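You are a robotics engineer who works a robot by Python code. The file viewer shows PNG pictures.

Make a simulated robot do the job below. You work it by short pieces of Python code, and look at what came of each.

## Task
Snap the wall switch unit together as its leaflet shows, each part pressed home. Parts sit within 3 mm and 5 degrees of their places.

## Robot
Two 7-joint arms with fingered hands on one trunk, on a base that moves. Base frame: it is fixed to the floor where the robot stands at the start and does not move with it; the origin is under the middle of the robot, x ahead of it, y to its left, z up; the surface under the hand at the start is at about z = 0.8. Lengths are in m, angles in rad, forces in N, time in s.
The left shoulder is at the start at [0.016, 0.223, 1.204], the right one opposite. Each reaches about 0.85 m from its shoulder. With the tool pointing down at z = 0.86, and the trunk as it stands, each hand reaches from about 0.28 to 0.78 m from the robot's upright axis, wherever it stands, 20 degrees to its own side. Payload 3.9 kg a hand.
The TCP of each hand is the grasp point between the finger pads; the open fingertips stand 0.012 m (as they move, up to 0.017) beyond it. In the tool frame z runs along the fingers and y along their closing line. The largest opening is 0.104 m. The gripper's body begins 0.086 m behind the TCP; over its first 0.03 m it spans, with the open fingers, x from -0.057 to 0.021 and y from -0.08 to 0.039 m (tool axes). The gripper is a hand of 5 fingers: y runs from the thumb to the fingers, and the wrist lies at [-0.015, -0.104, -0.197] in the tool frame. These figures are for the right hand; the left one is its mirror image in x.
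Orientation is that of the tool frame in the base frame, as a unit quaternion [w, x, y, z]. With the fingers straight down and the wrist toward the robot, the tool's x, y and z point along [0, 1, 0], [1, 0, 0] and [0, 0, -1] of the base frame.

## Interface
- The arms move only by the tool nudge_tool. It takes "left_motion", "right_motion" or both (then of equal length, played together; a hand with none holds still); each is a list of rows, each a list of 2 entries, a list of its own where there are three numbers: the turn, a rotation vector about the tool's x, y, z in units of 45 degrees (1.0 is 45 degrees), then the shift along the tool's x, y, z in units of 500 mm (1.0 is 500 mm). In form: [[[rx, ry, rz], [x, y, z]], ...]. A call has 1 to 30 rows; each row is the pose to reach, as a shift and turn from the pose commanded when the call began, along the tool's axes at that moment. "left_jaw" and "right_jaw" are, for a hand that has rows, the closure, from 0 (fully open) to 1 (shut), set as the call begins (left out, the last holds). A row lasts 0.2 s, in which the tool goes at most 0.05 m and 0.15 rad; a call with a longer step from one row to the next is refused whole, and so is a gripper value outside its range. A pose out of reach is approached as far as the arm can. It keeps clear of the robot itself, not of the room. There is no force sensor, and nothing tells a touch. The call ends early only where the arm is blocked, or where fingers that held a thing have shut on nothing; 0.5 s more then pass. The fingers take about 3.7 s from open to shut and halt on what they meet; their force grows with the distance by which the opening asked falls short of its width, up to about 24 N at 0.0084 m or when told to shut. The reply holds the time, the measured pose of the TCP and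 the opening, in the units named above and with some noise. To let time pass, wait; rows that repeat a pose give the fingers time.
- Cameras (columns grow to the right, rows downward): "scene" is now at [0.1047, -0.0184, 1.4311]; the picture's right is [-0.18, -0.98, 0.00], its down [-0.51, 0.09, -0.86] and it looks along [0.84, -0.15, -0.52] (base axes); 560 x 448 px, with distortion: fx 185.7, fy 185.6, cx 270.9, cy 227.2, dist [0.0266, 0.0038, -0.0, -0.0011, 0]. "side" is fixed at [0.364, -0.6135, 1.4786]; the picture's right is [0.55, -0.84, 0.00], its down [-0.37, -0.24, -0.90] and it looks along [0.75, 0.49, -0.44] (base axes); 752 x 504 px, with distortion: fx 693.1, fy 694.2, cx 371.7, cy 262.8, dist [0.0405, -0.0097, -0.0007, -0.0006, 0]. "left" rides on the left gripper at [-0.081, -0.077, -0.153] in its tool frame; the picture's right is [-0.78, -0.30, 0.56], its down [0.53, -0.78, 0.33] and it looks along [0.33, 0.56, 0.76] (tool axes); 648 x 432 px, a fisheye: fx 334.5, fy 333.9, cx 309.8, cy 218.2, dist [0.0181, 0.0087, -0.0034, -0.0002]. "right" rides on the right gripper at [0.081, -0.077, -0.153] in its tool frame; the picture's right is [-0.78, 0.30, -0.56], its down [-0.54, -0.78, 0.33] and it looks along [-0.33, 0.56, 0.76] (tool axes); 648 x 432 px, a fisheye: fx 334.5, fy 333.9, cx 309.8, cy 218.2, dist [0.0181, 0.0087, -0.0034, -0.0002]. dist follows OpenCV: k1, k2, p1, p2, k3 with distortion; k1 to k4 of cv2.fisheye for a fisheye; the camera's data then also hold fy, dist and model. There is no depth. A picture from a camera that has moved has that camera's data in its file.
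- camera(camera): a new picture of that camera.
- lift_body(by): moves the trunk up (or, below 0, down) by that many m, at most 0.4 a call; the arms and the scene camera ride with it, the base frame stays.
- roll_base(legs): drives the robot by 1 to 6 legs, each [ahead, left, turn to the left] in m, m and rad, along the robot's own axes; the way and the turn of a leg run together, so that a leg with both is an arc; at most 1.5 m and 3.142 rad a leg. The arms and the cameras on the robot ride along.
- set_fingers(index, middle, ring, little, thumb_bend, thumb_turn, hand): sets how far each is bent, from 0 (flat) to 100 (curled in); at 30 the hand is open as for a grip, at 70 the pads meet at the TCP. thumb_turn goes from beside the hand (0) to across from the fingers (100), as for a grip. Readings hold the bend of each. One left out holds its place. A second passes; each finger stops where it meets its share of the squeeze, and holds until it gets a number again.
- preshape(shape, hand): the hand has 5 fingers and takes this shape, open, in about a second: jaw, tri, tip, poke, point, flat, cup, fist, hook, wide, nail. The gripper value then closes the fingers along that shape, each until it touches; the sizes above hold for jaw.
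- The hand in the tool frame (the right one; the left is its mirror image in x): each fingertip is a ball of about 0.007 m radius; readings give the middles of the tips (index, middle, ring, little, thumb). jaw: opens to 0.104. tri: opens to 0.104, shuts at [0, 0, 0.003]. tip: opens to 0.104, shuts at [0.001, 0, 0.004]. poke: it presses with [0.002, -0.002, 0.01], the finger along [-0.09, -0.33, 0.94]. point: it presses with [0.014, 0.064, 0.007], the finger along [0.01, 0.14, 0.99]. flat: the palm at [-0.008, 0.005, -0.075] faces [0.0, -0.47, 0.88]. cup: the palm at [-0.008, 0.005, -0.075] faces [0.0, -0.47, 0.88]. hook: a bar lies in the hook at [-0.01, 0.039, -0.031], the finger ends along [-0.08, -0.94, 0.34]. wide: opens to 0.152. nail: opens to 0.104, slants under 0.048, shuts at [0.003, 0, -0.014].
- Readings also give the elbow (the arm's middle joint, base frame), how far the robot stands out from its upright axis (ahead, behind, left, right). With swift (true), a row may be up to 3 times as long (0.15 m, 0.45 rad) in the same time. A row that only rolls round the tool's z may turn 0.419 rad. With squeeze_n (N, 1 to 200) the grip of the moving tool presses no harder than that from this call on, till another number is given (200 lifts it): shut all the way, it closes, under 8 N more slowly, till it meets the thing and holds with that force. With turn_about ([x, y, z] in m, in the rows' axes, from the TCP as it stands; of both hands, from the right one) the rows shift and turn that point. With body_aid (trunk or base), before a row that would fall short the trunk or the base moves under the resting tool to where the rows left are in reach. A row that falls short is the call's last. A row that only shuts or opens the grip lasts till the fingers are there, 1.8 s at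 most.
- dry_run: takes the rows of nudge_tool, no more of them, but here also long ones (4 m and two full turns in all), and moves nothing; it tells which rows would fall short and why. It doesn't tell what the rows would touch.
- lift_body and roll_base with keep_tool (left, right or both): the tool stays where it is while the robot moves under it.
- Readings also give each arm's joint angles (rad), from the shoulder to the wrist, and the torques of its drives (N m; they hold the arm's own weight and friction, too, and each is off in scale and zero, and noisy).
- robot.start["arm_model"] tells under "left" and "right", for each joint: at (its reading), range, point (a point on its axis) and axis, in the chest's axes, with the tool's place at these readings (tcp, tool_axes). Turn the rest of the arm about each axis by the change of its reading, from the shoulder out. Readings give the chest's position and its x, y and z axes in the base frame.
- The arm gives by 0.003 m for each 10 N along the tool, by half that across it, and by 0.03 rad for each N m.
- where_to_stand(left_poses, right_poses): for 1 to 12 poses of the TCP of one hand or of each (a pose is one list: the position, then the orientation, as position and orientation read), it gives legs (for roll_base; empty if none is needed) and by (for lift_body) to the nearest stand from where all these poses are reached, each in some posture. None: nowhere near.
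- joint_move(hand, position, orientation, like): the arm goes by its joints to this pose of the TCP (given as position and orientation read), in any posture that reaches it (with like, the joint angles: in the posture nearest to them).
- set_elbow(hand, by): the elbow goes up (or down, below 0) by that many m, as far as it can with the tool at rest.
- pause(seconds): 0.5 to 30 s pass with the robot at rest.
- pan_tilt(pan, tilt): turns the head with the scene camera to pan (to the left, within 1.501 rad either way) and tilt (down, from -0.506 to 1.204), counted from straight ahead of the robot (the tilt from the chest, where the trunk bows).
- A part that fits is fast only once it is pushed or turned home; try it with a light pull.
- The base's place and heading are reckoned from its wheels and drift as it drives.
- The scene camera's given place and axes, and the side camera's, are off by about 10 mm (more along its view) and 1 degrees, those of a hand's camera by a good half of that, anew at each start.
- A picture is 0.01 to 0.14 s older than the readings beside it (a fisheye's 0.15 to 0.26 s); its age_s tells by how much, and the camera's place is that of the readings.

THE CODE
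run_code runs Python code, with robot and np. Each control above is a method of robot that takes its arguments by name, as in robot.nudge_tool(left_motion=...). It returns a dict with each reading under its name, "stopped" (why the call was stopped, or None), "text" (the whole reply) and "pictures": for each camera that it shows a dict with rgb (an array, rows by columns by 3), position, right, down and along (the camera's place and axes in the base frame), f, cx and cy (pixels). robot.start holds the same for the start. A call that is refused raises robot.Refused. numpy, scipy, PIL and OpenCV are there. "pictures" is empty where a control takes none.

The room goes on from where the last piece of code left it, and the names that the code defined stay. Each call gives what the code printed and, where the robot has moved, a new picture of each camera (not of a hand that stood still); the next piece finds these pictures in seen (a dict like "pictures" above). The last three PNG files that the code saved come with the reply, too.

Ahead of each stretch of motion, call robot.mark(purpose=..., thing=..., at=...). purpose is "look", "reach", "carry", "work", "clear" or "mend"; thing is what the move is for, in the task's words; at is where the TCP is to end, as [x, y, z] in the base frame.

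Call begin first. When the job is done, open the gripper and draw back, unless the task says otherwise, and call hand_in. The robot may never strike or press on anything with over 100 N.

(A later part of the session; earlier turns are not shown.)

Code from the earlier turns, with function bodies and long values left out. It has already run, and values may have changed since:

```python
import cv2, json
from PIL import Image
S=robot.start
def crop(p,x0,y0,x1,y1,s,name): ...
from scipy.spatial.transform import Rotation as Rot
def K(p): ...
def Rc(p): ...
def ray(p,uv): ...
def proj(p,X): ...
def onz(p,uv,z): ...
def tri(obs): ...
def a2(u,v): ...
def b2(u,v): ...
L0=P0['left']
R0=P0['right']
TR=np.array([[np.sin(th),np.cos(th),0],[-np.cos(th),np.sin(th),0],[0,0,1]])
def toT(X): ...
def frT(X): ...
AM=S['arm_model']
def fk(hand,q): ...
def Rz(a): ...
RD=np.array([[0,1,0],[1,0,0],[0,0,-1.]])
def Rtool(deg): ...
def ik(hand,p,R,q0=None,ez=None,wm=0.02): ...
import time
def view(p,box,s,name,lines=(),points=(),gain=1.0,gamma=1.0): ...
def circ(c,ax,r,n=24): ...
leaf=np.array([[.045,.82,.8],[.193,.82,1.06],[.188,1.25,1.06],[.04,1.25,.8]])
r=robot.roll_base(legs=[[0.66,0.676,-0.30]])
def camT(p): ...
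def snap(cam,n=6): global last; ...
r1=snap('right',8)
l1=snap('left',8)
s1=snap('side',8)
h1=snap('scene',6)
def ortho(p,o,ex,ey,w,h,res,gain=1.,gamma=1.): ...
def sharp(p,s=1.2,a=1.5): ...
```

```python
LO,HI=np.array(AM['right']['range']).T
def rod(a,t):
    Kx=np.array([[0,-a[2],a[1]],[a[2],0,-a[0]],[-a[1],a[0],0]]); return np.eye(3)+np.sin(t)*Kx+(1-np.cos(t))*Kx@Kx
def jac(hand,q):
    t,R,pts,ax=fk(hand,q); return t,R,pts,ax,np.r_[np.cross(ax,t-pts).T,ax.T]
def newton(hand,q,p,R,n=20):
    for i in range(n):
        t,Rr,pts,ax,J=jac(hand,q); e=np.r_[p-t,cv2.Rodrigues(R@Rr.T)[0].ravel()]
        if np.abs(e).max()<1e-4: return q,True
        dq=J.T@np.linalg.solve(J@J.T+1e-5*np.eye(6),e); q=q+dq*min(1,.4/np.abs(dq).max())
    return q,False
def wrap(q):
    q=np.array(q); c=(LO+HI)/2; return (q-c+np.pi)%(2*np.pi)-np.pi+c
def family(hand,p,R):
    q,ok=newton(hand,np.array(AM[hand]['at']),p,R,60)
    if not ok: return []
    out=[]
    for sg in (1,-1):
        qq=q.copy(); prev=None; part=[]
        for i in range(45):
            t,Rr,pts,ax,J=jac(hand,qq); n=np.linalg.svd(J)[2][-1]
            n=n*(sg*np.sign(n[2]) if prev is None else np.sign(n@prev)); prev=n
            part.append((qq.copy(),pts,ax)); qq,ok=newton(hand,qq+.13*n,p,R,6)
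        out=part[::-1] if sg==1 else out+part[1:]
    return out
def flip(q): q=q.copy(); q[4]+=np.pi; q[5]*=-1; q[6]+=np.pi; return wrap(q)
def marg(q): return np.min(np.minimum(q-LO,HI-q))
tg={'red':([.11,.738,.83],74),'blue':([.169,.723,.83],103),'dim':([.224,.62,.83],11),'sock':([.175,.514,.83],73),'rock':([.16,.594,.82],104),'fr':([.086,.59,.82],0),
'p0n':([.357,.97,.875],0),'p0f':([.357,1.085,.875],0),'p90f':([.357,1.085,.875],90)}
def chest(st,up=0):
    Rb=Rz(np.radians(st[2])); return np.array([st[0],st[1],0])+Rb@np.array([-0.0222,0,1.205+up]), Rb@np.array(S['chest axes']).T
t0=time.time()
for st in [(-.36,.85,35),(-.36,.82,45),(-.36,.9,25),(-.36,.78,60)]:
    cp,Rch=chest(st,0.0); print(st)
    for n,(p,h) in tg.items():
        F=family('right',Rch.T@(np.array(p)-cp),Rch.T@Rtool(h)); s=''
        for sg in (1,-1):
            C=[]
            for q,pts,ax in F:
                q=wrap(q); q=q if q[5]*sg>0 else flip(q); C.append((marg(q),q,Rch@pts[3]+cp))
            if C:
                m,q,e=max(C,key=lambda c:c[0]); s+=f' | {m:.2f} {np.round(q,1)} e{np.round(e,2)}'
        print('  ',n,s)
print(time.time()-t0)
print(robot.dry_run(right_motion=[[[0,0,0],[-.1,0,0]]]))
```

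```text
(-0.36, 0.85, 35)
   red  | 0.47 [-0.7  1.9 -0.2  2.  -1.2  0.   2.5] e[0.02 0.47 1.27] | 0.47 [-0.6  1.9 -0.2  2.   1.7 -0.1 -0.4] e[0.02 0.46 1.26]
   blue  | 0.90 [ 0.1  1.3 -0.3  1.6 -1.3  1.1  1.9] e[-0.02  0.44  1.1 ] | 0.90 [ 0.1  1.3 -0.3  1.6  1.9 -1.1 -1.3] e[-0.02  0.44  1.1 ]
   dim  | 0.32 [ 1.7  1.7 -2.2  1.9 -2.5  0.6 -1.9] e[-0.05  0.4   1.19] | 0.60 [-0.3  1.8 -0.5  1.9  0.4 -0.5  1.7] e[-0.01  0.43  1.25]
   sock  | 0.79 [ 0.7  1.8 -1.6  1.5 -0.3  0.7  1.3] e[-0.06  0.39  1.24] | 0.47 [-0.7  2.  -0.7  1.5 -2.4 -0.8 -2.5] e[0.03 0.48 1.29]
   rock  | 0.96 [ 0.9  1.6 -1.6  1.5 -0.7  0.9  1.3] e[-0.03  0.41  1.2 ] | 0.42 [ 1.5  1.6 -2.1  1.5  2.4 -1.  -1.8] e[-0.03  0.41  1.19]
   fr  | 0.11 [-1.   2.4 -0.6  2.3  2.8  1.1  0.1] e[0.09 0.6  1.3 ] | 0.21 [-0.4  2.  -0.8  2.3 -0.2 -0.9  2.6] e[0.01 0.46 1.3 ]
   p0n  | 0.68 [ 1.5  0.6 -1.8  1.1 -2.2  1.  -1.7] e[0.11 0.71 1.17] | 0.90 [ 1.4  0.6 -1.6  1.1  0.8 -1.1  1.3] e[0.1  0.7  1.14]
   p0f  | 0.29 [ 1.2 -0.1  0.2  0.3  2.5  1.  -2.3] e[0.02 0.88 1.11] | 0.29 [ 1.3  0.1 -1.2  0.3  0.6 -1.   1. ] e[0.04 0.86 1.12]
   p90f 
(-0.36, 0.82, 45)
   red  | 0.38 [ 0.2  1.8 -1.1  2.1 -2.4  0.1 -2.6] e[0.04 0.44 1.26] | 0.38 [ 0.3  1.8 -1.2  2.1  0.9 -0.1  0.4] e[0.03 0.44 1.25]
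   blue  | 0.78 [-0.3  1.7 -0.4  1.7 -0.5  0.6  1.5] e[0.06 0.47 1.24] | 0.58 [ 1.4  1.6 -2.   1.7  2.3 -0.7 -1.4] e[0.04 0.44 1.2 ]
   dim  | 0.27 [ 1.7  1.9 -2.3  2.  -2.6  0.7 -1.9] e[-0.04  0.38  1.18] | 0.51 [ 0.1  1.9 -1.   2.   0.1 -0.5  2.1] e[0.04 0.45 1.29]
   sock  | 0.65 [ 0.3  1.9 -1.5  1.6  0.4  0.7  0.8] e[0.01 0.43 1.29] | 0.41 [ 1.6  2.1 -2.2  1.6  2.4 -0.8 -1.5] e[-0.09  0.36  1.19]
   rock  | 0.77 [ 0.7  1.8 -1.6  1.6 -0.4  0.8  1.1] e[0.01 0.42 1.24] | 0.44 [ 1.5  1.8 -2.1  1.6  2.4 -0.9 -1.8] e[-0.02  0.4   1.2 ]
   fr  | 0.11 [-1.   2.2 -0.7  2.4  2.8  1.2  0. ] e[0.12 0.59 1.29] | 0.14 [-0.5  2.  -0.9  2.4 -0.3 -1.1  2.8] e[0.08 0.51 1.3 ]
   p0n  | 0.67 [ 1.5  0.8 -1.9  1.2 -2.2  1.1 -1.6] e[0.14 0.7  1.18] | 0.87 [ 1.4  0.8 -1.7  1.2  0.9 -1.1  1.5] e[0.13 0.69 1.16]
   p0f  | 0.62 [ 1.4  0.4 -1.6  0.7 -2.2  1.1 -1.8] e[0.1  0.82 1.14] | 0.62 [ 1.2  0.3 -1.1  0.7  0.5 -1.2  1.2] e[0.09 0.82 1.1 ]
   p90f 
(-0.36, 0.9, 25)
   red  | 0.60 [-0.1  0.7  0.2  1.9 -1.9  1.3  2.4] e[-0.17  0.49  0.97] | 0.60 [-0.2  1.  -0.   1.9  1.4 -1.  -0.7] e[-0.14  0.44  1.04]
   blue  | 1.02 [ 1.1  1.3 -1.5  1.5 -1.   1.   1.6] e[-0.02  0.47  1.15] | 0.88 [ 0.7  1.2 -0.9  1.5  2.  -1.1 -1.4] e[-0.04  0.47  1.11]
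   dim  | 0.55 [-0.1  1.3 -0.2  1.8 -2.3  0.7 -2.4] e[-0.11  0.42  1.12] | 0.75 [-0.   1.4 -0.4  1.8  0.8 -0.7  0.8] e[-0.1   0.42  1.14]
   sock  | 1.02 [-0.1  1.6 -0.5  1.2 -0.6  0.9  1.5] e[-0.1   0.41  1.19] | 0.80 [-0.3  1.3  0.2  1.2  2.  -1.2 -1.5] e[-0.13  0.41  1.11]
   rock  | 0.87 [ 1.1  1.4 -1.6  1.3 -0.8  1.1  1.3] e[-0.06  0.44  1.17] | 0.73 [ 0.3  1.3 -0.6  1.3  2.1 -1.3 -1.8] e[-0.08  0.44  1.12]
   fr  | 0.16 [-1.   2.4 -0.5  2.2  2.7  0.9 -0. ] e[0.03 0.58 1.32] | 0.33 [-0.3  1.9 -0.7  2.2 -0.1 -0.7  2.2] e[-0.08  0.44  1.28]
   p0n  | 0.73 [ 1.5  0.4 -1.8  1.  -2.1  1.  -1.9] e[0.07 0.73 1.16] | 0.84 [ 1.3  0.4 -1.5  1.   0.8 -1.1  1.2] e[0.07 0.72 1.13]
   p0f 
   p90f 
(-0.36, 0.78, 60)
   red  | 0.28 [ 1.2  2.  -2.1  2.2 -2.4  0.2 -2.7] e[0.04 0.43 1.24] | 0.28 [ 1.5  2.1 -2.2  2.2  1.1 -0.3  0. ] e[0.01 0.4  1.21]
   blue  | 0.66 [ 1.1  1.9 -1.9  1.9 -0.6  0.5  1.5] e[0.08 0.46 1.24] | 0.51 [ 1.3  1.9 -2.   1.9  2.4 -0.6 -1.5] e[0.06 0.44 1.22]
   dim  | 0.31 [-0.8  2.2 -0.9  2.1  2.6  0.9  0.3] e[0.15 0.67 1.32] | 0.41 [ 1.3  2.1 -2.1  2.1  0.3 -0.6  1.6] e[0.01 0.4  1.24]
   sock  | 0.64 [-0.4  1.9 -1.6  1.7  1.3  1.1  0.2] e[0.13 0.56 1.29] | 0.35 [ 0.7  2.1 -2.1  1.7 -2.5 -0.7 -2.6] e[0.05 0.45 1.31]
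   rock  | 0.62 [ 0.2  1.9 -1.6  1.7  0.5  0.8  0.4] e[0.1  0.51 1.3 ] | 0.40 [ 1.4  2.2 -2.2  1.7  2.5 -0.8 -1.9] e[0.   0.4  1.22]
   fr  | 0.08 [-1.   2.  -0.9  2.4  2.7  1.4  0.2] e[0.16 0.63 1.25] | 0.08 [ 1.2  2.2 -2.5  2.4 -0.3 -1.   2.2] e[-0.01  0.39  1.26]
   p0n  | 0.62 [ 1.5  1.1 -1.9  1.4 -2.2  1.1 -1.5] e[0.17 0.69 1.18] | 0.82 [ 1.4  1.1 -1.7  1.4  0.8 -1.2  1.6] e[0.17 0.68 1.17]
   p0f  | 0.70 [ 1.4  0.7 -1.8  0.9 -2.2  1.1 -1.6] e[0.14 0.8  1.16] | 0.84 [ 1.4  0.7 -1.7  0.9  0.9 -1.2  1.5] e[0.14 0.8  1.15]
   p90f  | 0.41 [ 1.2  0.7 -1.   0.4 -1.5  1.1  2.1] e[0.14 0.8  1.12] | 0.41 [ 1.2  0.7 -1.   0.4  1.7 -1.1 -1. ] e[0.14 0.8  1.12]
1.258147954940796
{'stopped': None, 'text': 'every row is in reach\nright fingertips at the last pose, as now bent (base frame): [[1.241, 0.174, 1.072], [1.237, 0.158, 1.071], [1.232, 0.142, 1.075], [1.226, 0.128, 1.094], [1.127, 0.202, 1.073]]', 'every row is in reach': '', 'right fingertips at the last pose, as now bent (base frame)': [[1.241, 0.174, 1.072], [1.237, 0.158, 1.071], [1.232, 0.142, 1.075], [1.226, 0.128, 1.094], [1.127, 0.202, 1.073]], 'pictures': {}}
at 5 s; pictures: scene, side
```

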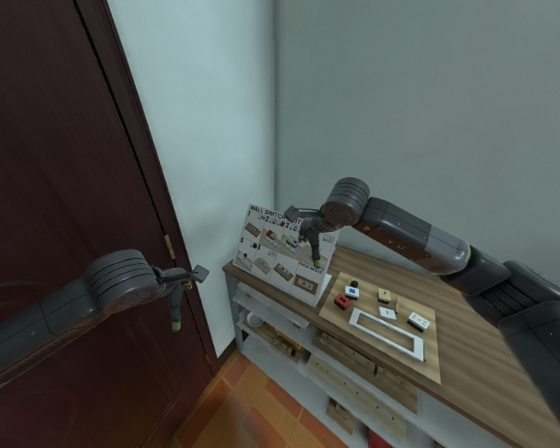

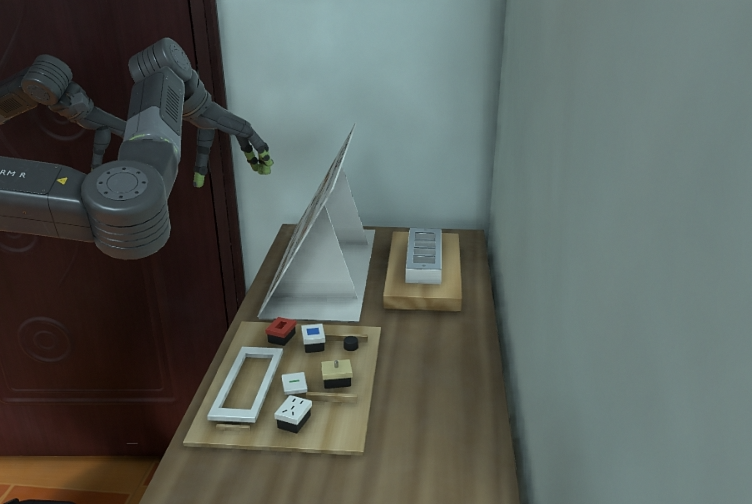

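```python
ST=(-.34,.85,38)
cp,Rch=chest(ST)
for n,(p,h) in {**tg,'pre':([.10,.69,.96],74)}.items():
    if n=='p90f':continue
    F=family('right',Rch.T@(np.array(p)-cp),Rch.T@Rtool(h)); print(n)
    C=[]
    for q,pts,ax in F:
        q=wrap(q); q=q if q[5]<0 else flip(q); C.append((marg(q),q,Rch@pts[3]+cp))
    C=[c for c in C if c[0]>0.03]
    for c in C[::max(1,len(C)//5)]: print('    ',round(c[0],2),c[1].round(2),c[2].round(2))
for q in ([0.1,0.2,-0.5,1.3,0.756,-0.8,1.08],[0.0,0.3,-0.7,1.5,0.756,-1.2,1.08],[0.2,0.25,-0.7,1.5,0.5,-1.3,1.08]):
    t,R,pts,ax=fk('left',q); print('L',Rch@t+cp,(pts@Rch.T+cp)[[3,5]].round(2).tolist(),t+[-.022,0,1.205],R[:,2])
ps=[robot.camera(camera='right')['pictures']['right'] for i in range(6)]
print(np.array([p['position'] for p in ps]),np.array([p['along'] for p in ps]))
print(last.keys())
print('wall',onz(l1,[(425,283),(400,360),(385,420),(432,250)],0.0),onz(h1,[(218,370),(180,420),(238,345)],0))
print('edge',onz(l1,[(345,92),(500,97),(640,115)],.8),onz(r1,[(125,62),(160,250),(215,420)],.8))
```

```text
red
     0.06 [-0.89  2.36 -0.44  2.13 -1.34 -0.6   2.94] [0.1  0.61 1.33]
     0.38 [-0.45  1.89 -0.49  2.13 -0.83 -0.07  2.15] [0.05 0.47 1.28]
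     0.38 [-0.34  1.83 -0.55  2.13  0.16 -0.05  1.12] [0.04 0.46 1.27]
     0.38 [-0.1   1.76 -0.73  2.13  1.11 -0.12  0.13] [0.03 0.44 1.25]
     0.38 [ 0.9   1.69 -1.61  2.13  1.33 -0.28 -0.17] [-0.    0.42  1.22]
     0.04 [ 1.95  1.8  -2.53  2.13  1.35 -0.48 -0.3 ] [-0.03  0.4   1.17]
blue
     0.07 [ 0.07  0.46  0.59  1.73  1.08 -1.94 -1.33] [-0.07  0.58  0.92]
     0.65 [-0.23  0.97  0.25  1.73  1.58 -1.36 -1.19] [-0.04  0.45  1.02]
     0.77 [-0.28  1.47 -0.17  1.73  2.09 -0.84 -1.35] [0.02 0.43 1.16]
     0.65 [ 0.39  1.54 -0.93  1.73  2.21 -0.76 -1.42] [0.03 0.44 1.19]
     0.62 [ 1.12  1.55 -1.67  1.73  2.24 -0.74 -1.44] [0.03 0.44 1.19]
     0.15 [ 1.84  1.54 -2.42  1.73  2.27 -0.73 -1.46] [0.03 0.44 1.2 ]
dim
     0.04 [-1.04  2.52 -0.62  2.   -0.63 -0.78 -2.76] [0.12 0.67 1.32]
     0.43 [-0.55  2.04 -0.58  2.   -0.2  -0.51  2.57] [0.06 0.51 1.31]
     0.51 [-0.08  1.84 -0.84  2.    0.16 -0.5   1.98] [0.02 0.44 1.28]
     0.51 [ 0.56  1.76 -1.34  2.    0.35 -0.55  1.65] [-0.    0.42  1.24]
     0.51 [ 1.22  1.77 -1.9   2.    0.47 -0.6   1.42] [-0.03  0.4   1.22]
     0.16 [ 1.89  1.88 -2.4   2.    0.59 -0.71  1.12] [-0.06  0.39  1.17]
sock
     0.04 [-1.12  2.23 -0.88  1.55 -1.8  -1.2  -2.88] [0.11 0.58 1.27]
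     0.34 [-0.54  2.   -0.96  1.55 -2.3  -0.85 -2.66] [0.06 0.49 1.3 ]
     0.09 [ 0.07  1.89 -1.26  1.55 -2.77 -0.69 -2.35] [0.01 0.44 1.29]
     0.42 [ 1.56  1.97 -2.14  1.55  2.42 -0.79 -1.58] [-0.09  0.37  1.2 ]
     0.3 [ 2.14  2.18 -2.27  1.55  1.91 -1.11 -1.33] [-0.13  0.38  1.1 ]
     0.11 [ 2.66  2.46 -2.16  1.55  1.43 -1.58 -1.28] [-0.14  0.44  0.99]
rock
     0.05 [-1.01  2.25 -0.64  1.58 -2.29 -0.99 -2.95] [0.11 0.59 1.29]
     0.06 [ 0.13  1.75 -1.02  1.58  2.8  -0.81 -2.11] [0.01 0.43 1.25]
     0.27 [ 0.81  1.72 -1.56  1.58  2.59 -0.86 -1.96] [-0.    0.41  1.23]
     0.45 [ 1.49  1.75 -2.11  1.58  2.4  -0.93 -1.84] [-0.02  0.4   1.2 ]
     0.05 [ 2.15  1.92 -2.51  1.58  2.08 -1.13 -1.66] [-0.06  0.39  1.14]
     0.07 [ 2.9   2.47 -2.38  1.58  1.35 -1.86 -1.55] [-0.1   0.48  0.96]
fr
     0.07 [-0.79  2.1  -0.73  2.36 -0.4  -1.06  2.93] [0.08 0.53 1.3 ]
     0.15 [-0.24  1.91 -1.09  2.36 -0.31 -0.95  2.59] [0.03 0.46 1.29]
     0.15 [ 0.33  1.86 -1.54  2.36 -0.23 -0.9   2.35] [-0.01  0.42  1.28]
     0.15 [ 0.91  1.9  -2.    2.36 -0.13 -0.87  2.11] [-0.05  0.39  1.25]
     0.15 [ 1.44  2.05 -2.36  2.36  0.02 -0.85  1.75] [-0.12  0.36  1.21]
     0.06 [ 1.86  2.34 -2.51  2.36  0.23 -0.9   1.23] [-0.2   0.36  1.13]
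p0n
     0.05 [ 1.81 -0.25  2.52  1.24 -2.26 -0.22  0.07] [0.02 0.93 1.26]
     0.14 [ 0.87 -0.26  0.64  1.24 -0.75 -1.21  0.17] [-0.04  0.9   1.01]
     0.57 [ 0.74  0.19 -0.09  1.24 -0.18 -1.44  0.63] [0.03 0.78 0.98]
     0.62 [ 0.96  0.59 -0.85  1.24  0.4  -1.38  1.11] [0.1  0.7  1.05]
     0.86 [ 1.42  0.7  -1.71  1.24  0.85 -1.14  1.46] [0.13 0.69 1.16]
p0f
     0.03 [ 1.64 -0.29  2.45  0.74 -2.83 -0.53  0.81] [0.01 0.94 1.2 ]
     0.12 [ 1.09 -0.28  0.67  0.74 -1.02 -1.07  0.53] [-0.01  0.92  1.07]
     0.43 [ 1.02  0.03 -0.24  0.74 -0.25 -1.27  0.84] [0.04 0.86 1.05]
     0.68 [ 1.23  0.27 -1.16  0.74  0.52 -1.23  1.19] [0.09 0.81 1.1 ]
     0.46 [ 1.55  0.25 -2.11  0.74  1.27 -0.97  1.43] [0.1  0.83 1.18]
     0.03 [ 1.53 -0.37  2.04  0.74 -2.27 -0.61  0.58] [-0.01  0.96  1.18]
pre
     0.05 [-0.26  2.52 -0.89  2.29 -1.98 -0.56 -2.77] [0.   0.58 1.45]
     0.2 [ 0.09  2.32 -0.94  2.29 -2.66 -0.29 -2.17] [-0.04  0.48  1.42]
     0.22 [ 0.61  2.13 -1.16  2.29  2.28 -0.38 -0.92] [-0.08  0.41  1.34]
     0.22 [ 1.29  2.06 -1.57  2.29  1.85 -0.7  -0.58] [-0.11  0.37  1.24]
     0.22 [ 2.08  2.15 -2.03  2.29  1.64 -1.13 -0.49] [-0.13  0.37  1.12]
     0.09 [ 2.78  2.47 -2.25  2.29  1.42 -1.73 -0.52] [-0.12  0.46  0.97]
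L [-0.0553  1.0904  0.6221] [[-0.47, 1.11, 0.88], [-0.19, 1.18, 0.78]] [0.3853 0.0141 0.6309] [-0.1382 -0.8656 -0.4812]
L [-0.194   0.974   0.6129] [[-0.51, 1.11, 0.89], [-0.22, 1.11, 0.79]] [0.2045 0.0077 0.6178] [-0.617  -0.6364 -0.4628]
L [-0.1121  1.0655  0.6404] [[-0.45, 1.13, 0.89], [-0.15, 1.14, 0.85]] [0.3248 0.0294 0.6479] [-0.4968 -0.4678 -0.731 ]
[[1.1499 0.3325 1.2257]
 [1.1499 0.3325 1.2257]
 [1.1499 0.3325 1.2257]
 [1.1499 0.3325 1.2257]
 [1.1499 0.3325 1.2257]
 [1.1499 0.3325 1.2257]] [[ 0.4337 -0.4795 -0.7628]
 [ 0.4337 -0.4795 -0.7628]
 [ 0.4337 -0.4795 -0.7628]
 [ 0.4337 -0.4795 -0.7628]
 [ 0.4337 -0.4795 -0.7628]
 [ 0.4337 -0.4795 -0.7628]]
dict_keys(['stopped', 'text', 'taken', 'pictures'])
wall [[-0.1827  1.2879  0.    ]
 [-0.4679  1.2802  0.    ]
 [-0.6913  1.2466  0.    ]
 [-0.0617  1.2995  0.    ]] [[-0.1499  1.2721  0.    ]
 [-0.4136  1.2655  0.    ]
 [ 0.033   1.2716  0.    ]]
edge [[ 0.006   1.2465  0.8   ]
 [-0.0034  1.0037  0.8   ]
 [-0.0076  0.8252  0.8   ]] [[-0.0068  1.2485  0.8   ]
 [-0.0061  0.9321  0.8   ]
 [-0.0113  0.7031  0.8   ]]
at 5 s; pictures: none, as the robot has not moved
```

```python
ST=(-.335,.86,35)
def chest_now(r): return toT(r['chest position']), TR.T@np.array(r['chest axes']).T
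cpN,RchN=chest_now(r); cp,Rch=chest(ST)
def sols(hand,p,R,sg=-1):
    C=[]
    for q,pts,ax in family(hand,p,R):
        q=wrap(q); q=q if q[5]*sg>0 else flip(q)
        if marg(q)>.05: C.append((marg(q),q,pts[3]))
    return C
Rc0=np.array(S['chest axes']).T
for c in sols('left',Rc0.T@(np.array([.22,.17,.6])-[-.022,0,1.205]),Rc0.T@Rtool(-10))[::3]: print('L',round(c[0],2),c[1].round(2),(Rch@c[2]+cp).round(2))
for c in sols('right',Rch.T@(np.array([.11,.70,.95])-cp),Rch.T@Rtool(74))[::3]: print('R',round(c[0],2),c[1].round(2),(Rch@c[2]+cp).round(2))
def simpath(hand,q0,q1,cp,Rch,n=9):
    for s in np.linspace(0,1,n):
        t,R,pts,ax=fk(hand,np.array(q0)*(1-s)+np.array(q1)*s); t=Rch@t+cp; R=Rch@R
        print(round(s,2),'tcp',t.round(2),'cam',(t+R@[.081*(1 if hand=='right' else -1),-.077,-.153]).round(2),'elb',(Rch@pts[3]+cp).round(2),'wr',(Rch@pts[5]+cp).round(2))
```

```text
L 0.08 [-0.56 -0.32  0.22  1.81  0.34 -0.64 -0.79] [-0.52  0.88  0.93]
L 0.24 [-0.59 -0.16  0.07  1.81  0.22 -0.59 -0.5 ] [-0.56  0.91  0.93]
L 0.4 [-0.59 -0.   -0.06  1.81  0.09 -0.56 -0.2 ] [-0.59  0.95  0.92]
L 0.55 [-0.57  0.15 -0.19  1.81 -0.06 -0.56  0.11] [-0.61  0.99  0.92]
L 0.62 [-0.53  0.29 -0.33  1.81 -0.19 -0.58  0.41] [-0.62  1.04  0.93]
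L 0.69 [-0.46  0.44 -0.49  1.81 -0.31 -0.63  0.7 ] [-0.63  1.09  0.93]
L 0.7 [-0.36  0.57 -0.69  1.81 -0.4  -0.69  0.97] [-0.62  1.14  0.94]
L 0.7 [-0.21  0.69 -0.91  1.81 -0.46 -0.76  1.21] [-0.6   1.18  0.95]
L 0.7 [-0.03  0.77 -1.16  1.81 -0.48 -0.84  1.42] [-0.58  1.22  0.96]
L 0.7 [ 0.16  0.8  -1.43  1.81 -0.49 -0.91  1.6 ] [-0.55  1.26  0.97]
L 0.7 [ 0.37  0.8  -1.71  1.81 -0.48 -0.98  1.77] [-0.51  1.28  0.98]
L 0.59 [ 0.58  0.76 -1.98  1.81 -0.45 -1.05  1.94] [-0.47  1.3   0.99]
L 0.32 [ 0.76  0.68 -2.24  1.81 -0.41 -1.13  2.12] [-0.42  1.31  1.  ]
L 0.07 [ 0.92  0.55 -2.49  1.81 -0.35 -1.2   2.32] [-0.37  1.31  1.01]
R 0.06 [-0.35  2.51 -0.77  2.25 -1.95 -0.54 -2.76] [0.01 0.58 1.44]
R 0.18 [-0.2   2.39 -0.77  2.25 -2.19 -0.39 -2.58] [-0.01  0.53  1.43]
R 0.25 [-0.1   2.31 -0.78  2.25 -2.46 -0.3  -2.34] [-0.02  0.5   1.41]
R 0.13 [-0.01  2.26 -0.8   2.25 -2.73 -0.26 -2.09] [-0.03  0.48  1.4 ]
R 0.27 [ 0.29  2.11 -0.92  2.25  2.54 -0.29 -1.15] [-0.05  0.43  1.36]
R 0.27 [ 0.43  2.06 -0.99  2.25  2.29 -0.35 -0.92] [-0.06  0.42  1.34]
R 0.27 [ 0.65  2.   -1.12  2.25  2.08 -0.44 -0.74] [-0.07  0.4   1.31]
R 0.27 [ 0.92  1.96 -1.3   2.25  1.94 -0.56 -0.63] [-0.08  0.39  1.28]
R 0.27 [ 1.21  1.94 -1.51  2.25  1.84 -0.67 -0.57] [-0.09  0.38  1.24]
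R 0.27 [ 1.5   1.95 -1.72  2.25  1.76 -0.78 -0.53] [-0.1   0.37  1.21]
R 0.27 [ 1.8   1.98 -1.93  2.25  1.7  -0.9  -0.5 ] [-0.11  0.37  1.17]
R 0.27 [ 2.09  2.04 -2.12  2.25  1.63 -1.05 -0.49] [-0.11  0.38  1.13]
R 0.27 [ 2.37  2.14 -2.26  2.25  1.56 -1.24 -0.48] [-0.12  0.39  1.08]
R 0.21 [ 2.63  2.28 -2.35  2.25  1.47 -1.46 -0.5 ] [-0.12  0.42  1.02]
R 0.11 [ 2.86  2.45 -2.38  2.25  1.37 -1.7  -0.53] [-0.12  0.47  0.97]
at 5 s; pictures: none, as the robot has not moved
```

```python
qR=[1.21,1.94,-1.51,2.25,1.84,-0.67,-0.57]; qL=[-0.5,0.36,-0.41,1.81,-0.25,-0.6,0.55]
simpath('right',r['right_joint angles'],qR,cpN,RchN)
simpath('left',r['left_joint angles'],qL,cpN,RchN)
```

```text
0.0 tcp [0.01 0.84 1.07] cam [-0.11  0.84  1.23] elb [-0.02  0.48  1.15] wr [-0.06  0.75  1.27]
0.12 tcp [-0.08  0.83  1.06] cam [-0.1   0.81  1.25] elb [-0.02  0.43  1.16] wr [-0.04  0.72  1.25]
0.25 tcp [-0.15  0.82  1.11] cam [-0.05  0.78  1.27] elb [-0.02  0.38  1.16] wr [-0.02  0.68  1.23]
0.38 tcp [-0.14  0.82  1.18] cam [0.02 0.74 1.25] elb [-0.04  0.34  1.17] wr [-0.01  0.64  1.21]
0.5 tcp [-0.06  0.81  1.22] cam [0.07 0.68 1.19] elb [-0.06  0.3   1.18] wr [-0.    0.6   1.19]
0.62 tcp [0.04 0.77 1.19] cam [0.07 0.6  1.11] elb [-0.08  0.26  1.2 ] wr [-0.    0.55  1.18]
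0.75 tcp [0.1 0.7 1.1] cam [0.01 0.53 1.06] elb [-0.11  0.23  1.21] wr [-0.01  0.51  1.16]
0.88 tcp [0.06 0.6  1.  ] cam [-0.07  0.48  1.06] elb [-0.15  0.2   1.23] wr [-0.02  0.46  1.15]
1.0 tcp [-0.05  0.53  0.95] cam [-0.13  0.46  1.1 ] elb [-0.18  0.17  1.24] wr [-0.04  0.42  1.15]
0.0 tcp [-0.29  1.05  1.  ] cam [-0.28  0.93  1.16] elb [-0.64  1.08  1.1 ] wr [-0.37  0.98  1.2 ]
0.12 tcp [-0.27  1.03  0.95] cam [-0.28  0.93  1.11] elb [-0.64  1.06  1.05] wr [-0.37  0.98  1.15]
0.25 tcp [-0.26  1.02  0.9 ] cam [-0.28  0.92  1.06] elb [-0.65  1.03  1.  ] wr [-0.37  0.98  1.09]
0.38 tcp [-0.26  1.01  0.85] cam [-0.29  0.91  1.01] elb [-0.67  1.    0.96] wr [-0.38  0.97  1.03]
0.5 tcp [-0.28  0.99  0.79] cam [-0.31  0.9   0.95] elb [-0.7   0.95  0.93] wr [-0.4   0.96  0.98]
0.62 tcp [-0.31  0.97  0.74] cam [-0.34  0.88  0.9 ] elb [-0.73  0.91  0.91] wr [-0.43  0.94  0.92]
0.75 tcp [-0.35  0.95  0.69] cam [-0.38  0.85  0.84] elb [-0.76  0.85  0.9 ] wr [-0.47  0.91  0.87]
0.88 tcp [-0.41  0.92  0.64] cam [-0.43  0.81  0.79] elb [-0.8   0.8   0.91] wr [-0.51  0.87  0.83]
1.0 tcp [-0.48  0.88  0.6 ] cam [-0.49  0.77  0.75] elb [-0.83  0.75  0.93] wr [-0.57  0.83  0.8 ]
at 5 s; pictures: none, as the robot has not moved
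```

```python
def quatB(RT):
    x,y,z,w=Rot.from_matrix(TR@RT).as_quat(); return [float(v) for v in (w,x,y,z)]
def RfromQ(q): return TR.T@Rot.from_quat([q[1],q[2],q[3],q[0]]).as_matrix()
def fl(x): return [float(v) for v in x]
def mark(purpose,thing,pT): robot.mark(purpose=purpose,thing=thing,at=[round(float(v),4) for v in frT(pT)])
def brief(r,h='right'):
    R=RfromQ(r[h+'_orientation']); e=Rot.from_matrix(R@RD.T).as_euler('zyx',degrees=True)
    print('t',r['t'],'stop',r['stopped'],'|',h,toT(r[h+'_position']),'ypr',e.round(2),'w',r[h+'_width'],'bend',r[h+'_bend'],'\n  q',r[h+'_joint angles'],'elb',toT(r[h+'_elbow']).round(3),'tq',r[h+'_joint torques'],'chest',toT(r['chest position']))
def jm(hand,q):
    cpN,RchN=chest_now(r); t,R,_,_=fk(hand,q); return Rch0(t,R,cpN,RchN)
def Rch0(t,R,cpN,RchN): return RchN@t+cpN,RchN@R
p,R=jm('left',qL); mark('clear','left arm, away from the wall',p)
r=robot.joint_move(hand='left',position=fl(frT(p)),orientation=quatB(R),like=qL); brief(r,'left')
p,R=jm('right',qR); mark('reach','red switch module',[.11,.70,.95])
r=robot.joint_move(hand='right',position=fl(frT(p)),orientation=quatB(R),like=qR); brief(r); print(r['text'])
```

```text
t 9.1 stop None | left [-0.4749  0.8785  0.5983] ypr [35.18 -0.25 -0.33] w 0.1037 bend [30.0, 30.0, 30.0, 30.0, 30.0, 97.0] 
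  q [-0.504, 0.349, -0.396, 1.805, -0.241, -0.586, 0.529] elb [-0.83   0.746  0.927] tq [-0.66, 0.52, 0.04, 5.28, 0.04, 0.68, -0.16] chest [-0.5273  0.5886  1.2051]
t 15.7 stop None | right [-0.0459  0.5293  0.9518] ypr [84.43  0.1  -0.05] w 0.1036 bend [30.0, 30.0, 30.0, 30.0, 30.0, 97.0] 
  q [1.154, 1.934, -1.463, 2.253, 1.84, -0.654, -0.555] elb [-0.179  0.179  1.25 ] tq [-0.12, 7.33, 7.07, 0.32, 0.32, 0.87, 0.22] chest [-0.5277  0.5857  1.2048]
t: 15.7
left_position: [1.007, 0.677, 0.5985]
left_orientation: [0.002, 0.852, 0.524, -0.003]
left_width: 0.1037
left_shape: jaw
left_bend: [30.0, 30.0, 30.0, 30.0, 30.0, 97.0]
left_fingertips: [[-0.0058, 0.0579, 0.0032], [0.0112, 0.0595, 0.004], [0.0282, 0.0594, 0.0], [0.0428, 0.0569, -0.0192], [-0.0005, -0.0592, 0.002]]
left_joint angles: [-0.503, 0.351, -0.398, 1.801, -0.237, -0.586, 0.529]
left_joint torques: [-0.89, 0.62, 0.13, 4.86, -0.03, 0.8, -0.22]
left_elbow: [0.7275, 0.9295, 0.9262]
right_position: [0.9008, 0.134, 0.9518]
right_orientation: [-0.001, 0.556, 0.831, 0.0]
right_width: 0.1036
right_shape: jaw
right_bend: [30.0, 30.0, 30.0, 30.0, 30.0, 97.0]
right_fingertips: [[0.0058, 0.0582, 0.0029], [-0.011, 0.0596, 0.004], [-0.0276, 0.0592, 0.0], [-0.0423, 0.0567, -0.0187], [0.0004, -0.059, 0.0018]]
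right_joint angles: [1.154, 1.934, -1.463, 2.253, 1.84, -0.654, -0.555]
right_joint torques: [-0.12, 7.33, 7.07, 0.32, 0.32, 0.87, 0.22]
right_elbow: [0.529, 0.0874, 1.2498]
trunk travel left (down, up): [-0.319, 0.072]
robot x, y, heading: [0.7495, 0.5791, -0.294]
stands out: [0.355, 0.357, 0.398, 0.6]
chest position: [0.7244, 0.5859, 1.2048]
chest axes: [[0.9575, -0.288, -0.018], [0.2881, 0.9576, 0.0013], [0.0168, -0.0064, 0.9998]]
head pan, tilt: [-0.176, 0.522]
at 16 s; pictures: scene, right, left, side
```

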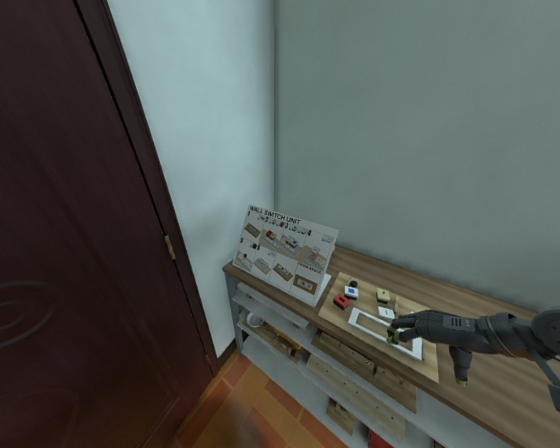

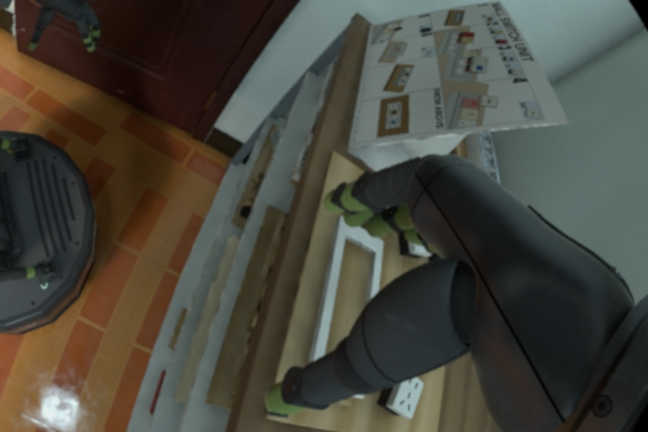

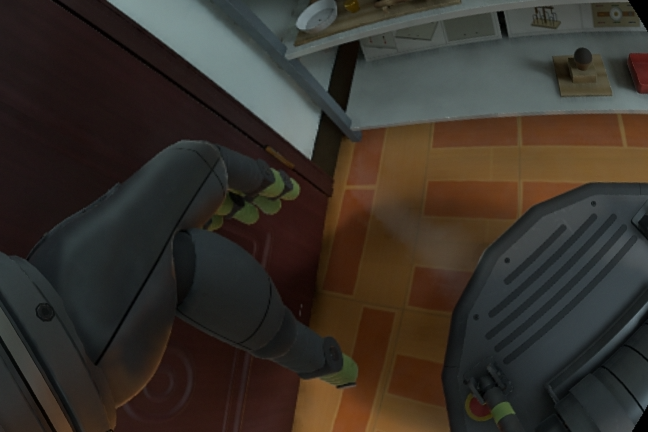

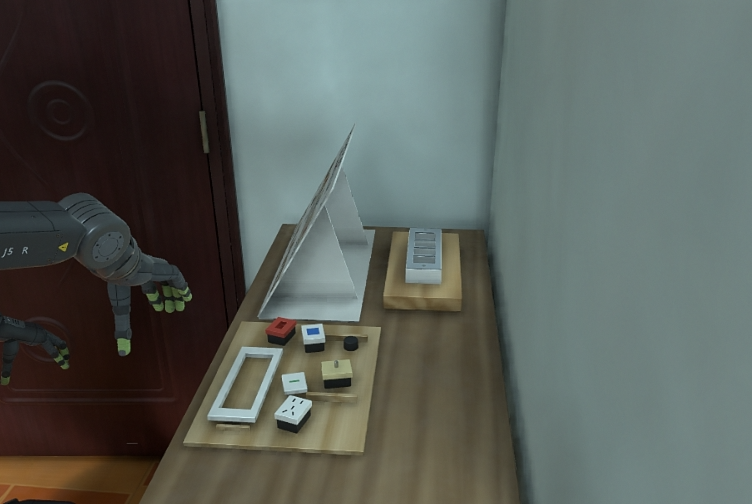

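```python
r2=snap('right',6); l2=snap('left',4); s2=snap('side',8); h2=snap('scene',6)
o=toT([*r['robot x, y, heading'][:2],0]); hd=np.degrees(r['robot x, y, heading'][2])+62
for z in (.1,.2):
    for c,uv in ((r2,[(0,130),(35,133),(65,155),(88,190),(97,225),(92,265),(72,303),(45,327),(10,334)]),(l2,[(647,183),(585,183),(530,207),(485,252),(455,308),(443,365),(446,425)])):
        X=(onz(c,uv,z)-o)@Rz(np.radians(hd)); print(z,np.hypot(X[:,0],X[:,1]).round(3),np.degrees(np.arctan2(X[:,1],X[:,0])).round())
print(onz(l2,[(360,132),(500,118),(640,113)],.12),onz(l2,[(355,141)],0),onz(r2,[(357,15),(300,230),(240,420)],.8))
Image.fromarray(ortho(sharp(r2),[.2,1.28,1.075],[0,-1,0],[-.5,0,-.866],.49,.34,.0004,gain=1.7)).save('a.png')
```

```text
0.1 [0.354 0.336 0.296 0.268 0.261 0.258 0.264 0.275 0.274] [  89.   68.   44.   15.  -10.  -37.  -64.  -87. -109.]
0.1 [0.344 0.329 0.313 0.297 0.289 0.288 0.296] [-63. -40. -17.   7.  31.  53.  76.]
0.2 [0.283 0.276 0.255 0.251 0.26  0.269 0.278 0.285 0.278] [  86.   62.   36.    6.  -18.  -41.  -65.  -84. -103.]
0.2 [0.288 0.284 0.28  0.273 0.27  0.268 0.271] [-58. -35. -13.  10.  31.  51.  73.]
[[-0.0339  1.1577  0.12  ]
 [-0.0339  0.8081  0.12  ]
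 [-0.033   0.4884  0.12  ]] [[0.0219 1.2439 0.    ]] [[0.0023 1.2441 0.8   ]
 [0.0117 0.6488 0.8   ]
 [0.0039 0.4335 0.8   ]]
at 16 s; pictures: a.png
```

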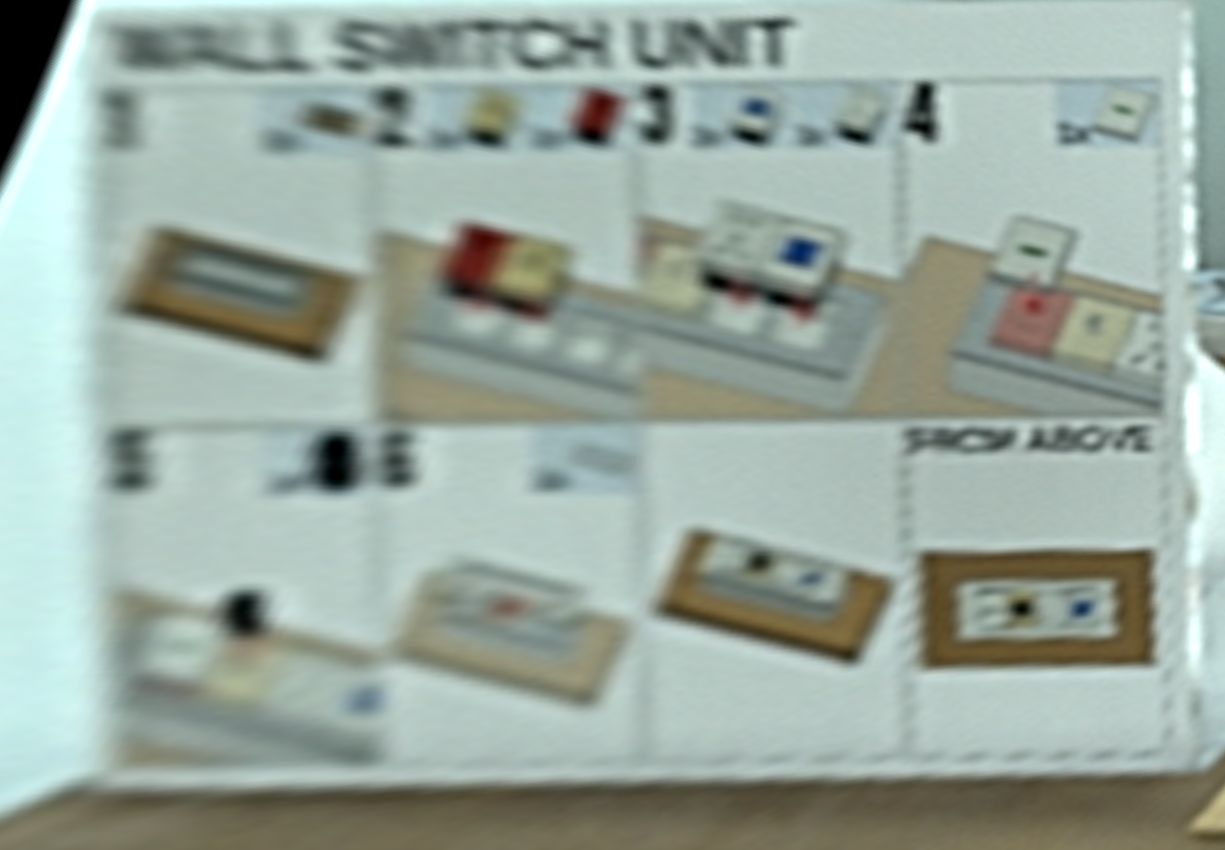

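```python
mark('reach','red switch module',[.11,.695,.95])
r=robot.roll_base(legs=[[0.295,0.079,-0.177]]); brief(r)
print(toT([*r['robot x, y, heading'][:2],0]),np.degrees(r['robot x, y, heading'][2])+62)
r=robot.pan_tilt(pan=-0.75,tilt=0.85); brief(r)
```

```text
t 18.4 stop None | right [0.1109 0.7013 0.9515] ypr [73.77 -0.02  0.26] w 0.1036 bend [30.0, 30.0, 30.0, 30.0, 30.0, 97.0] 
  q [1.155, 1.937, -1.466, 2.255, 1.843, -0.649, -0.562] elb [-0.087  0.375  1.249] tq [0.91, 7.92, 6.74, 0.53, 0.43, 1.02, 0.17] chest [-0.353   0.844   1.2063]
[-0.3307  0.8608  0.    ] 34.727208951772816
t 19.8 stop None | right [0.111  0.7015 0.9516] ypr [73.77 -0.02  0.26] w 0.1036 bend [30.0, 30.0, 30.0, 30.0, 30.0, 97.0] 
  q [1.155, 1.937, -1.466, 2.255, 1.843, -0.649, -0.56] elb [-0.087  0.375  1.249] tq [0.36, 7.46, 6.84, 0.2, 0.4, 0.93, 0.17] chest [-0.353   0.844   1.2063]
at 20 s; pictures: scene, right, left, side
```

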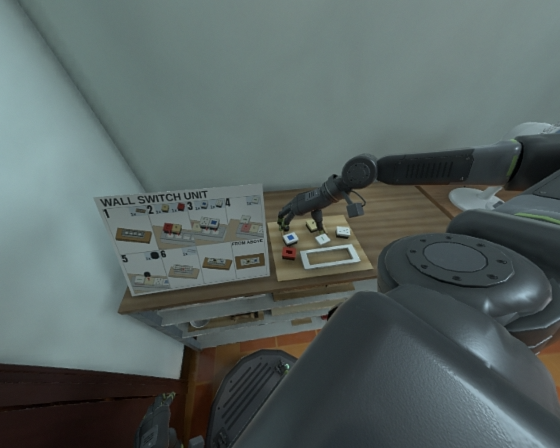

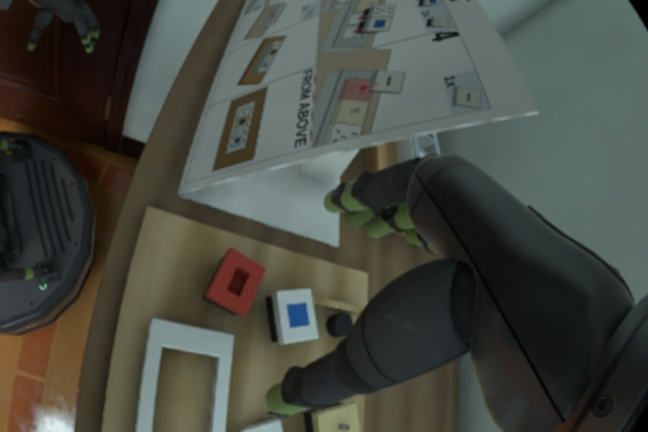

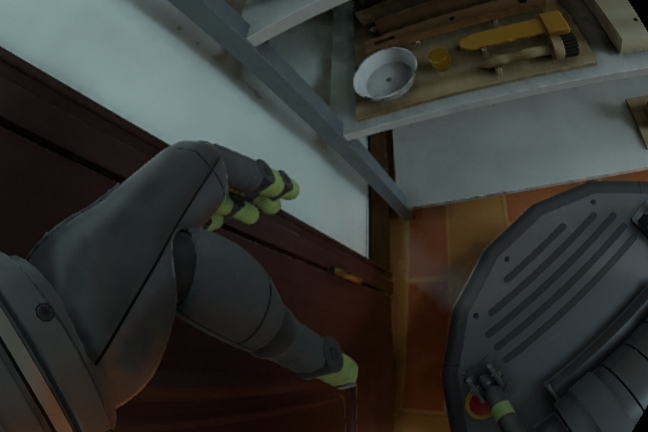

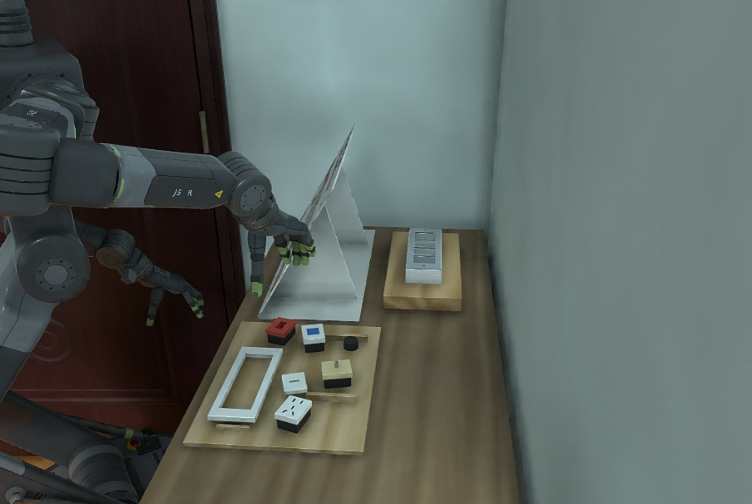

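```python
r3=snap('right',8); s3=snap('side',8); h3=snap('scene',8); rd3=r
view(r3,(130,180,390,432),5,'a.png',gain=1.5,gamma=.8)
view(s3,(240,220,380,360),9,'b.png',gain=1.3,gamma=.8)
view(s1,(375,215,475,320),11,'c.png',gain=1.3,gamma=.9);
```

```text
at 20 s; pictures: a.png, b.png, c.png
```

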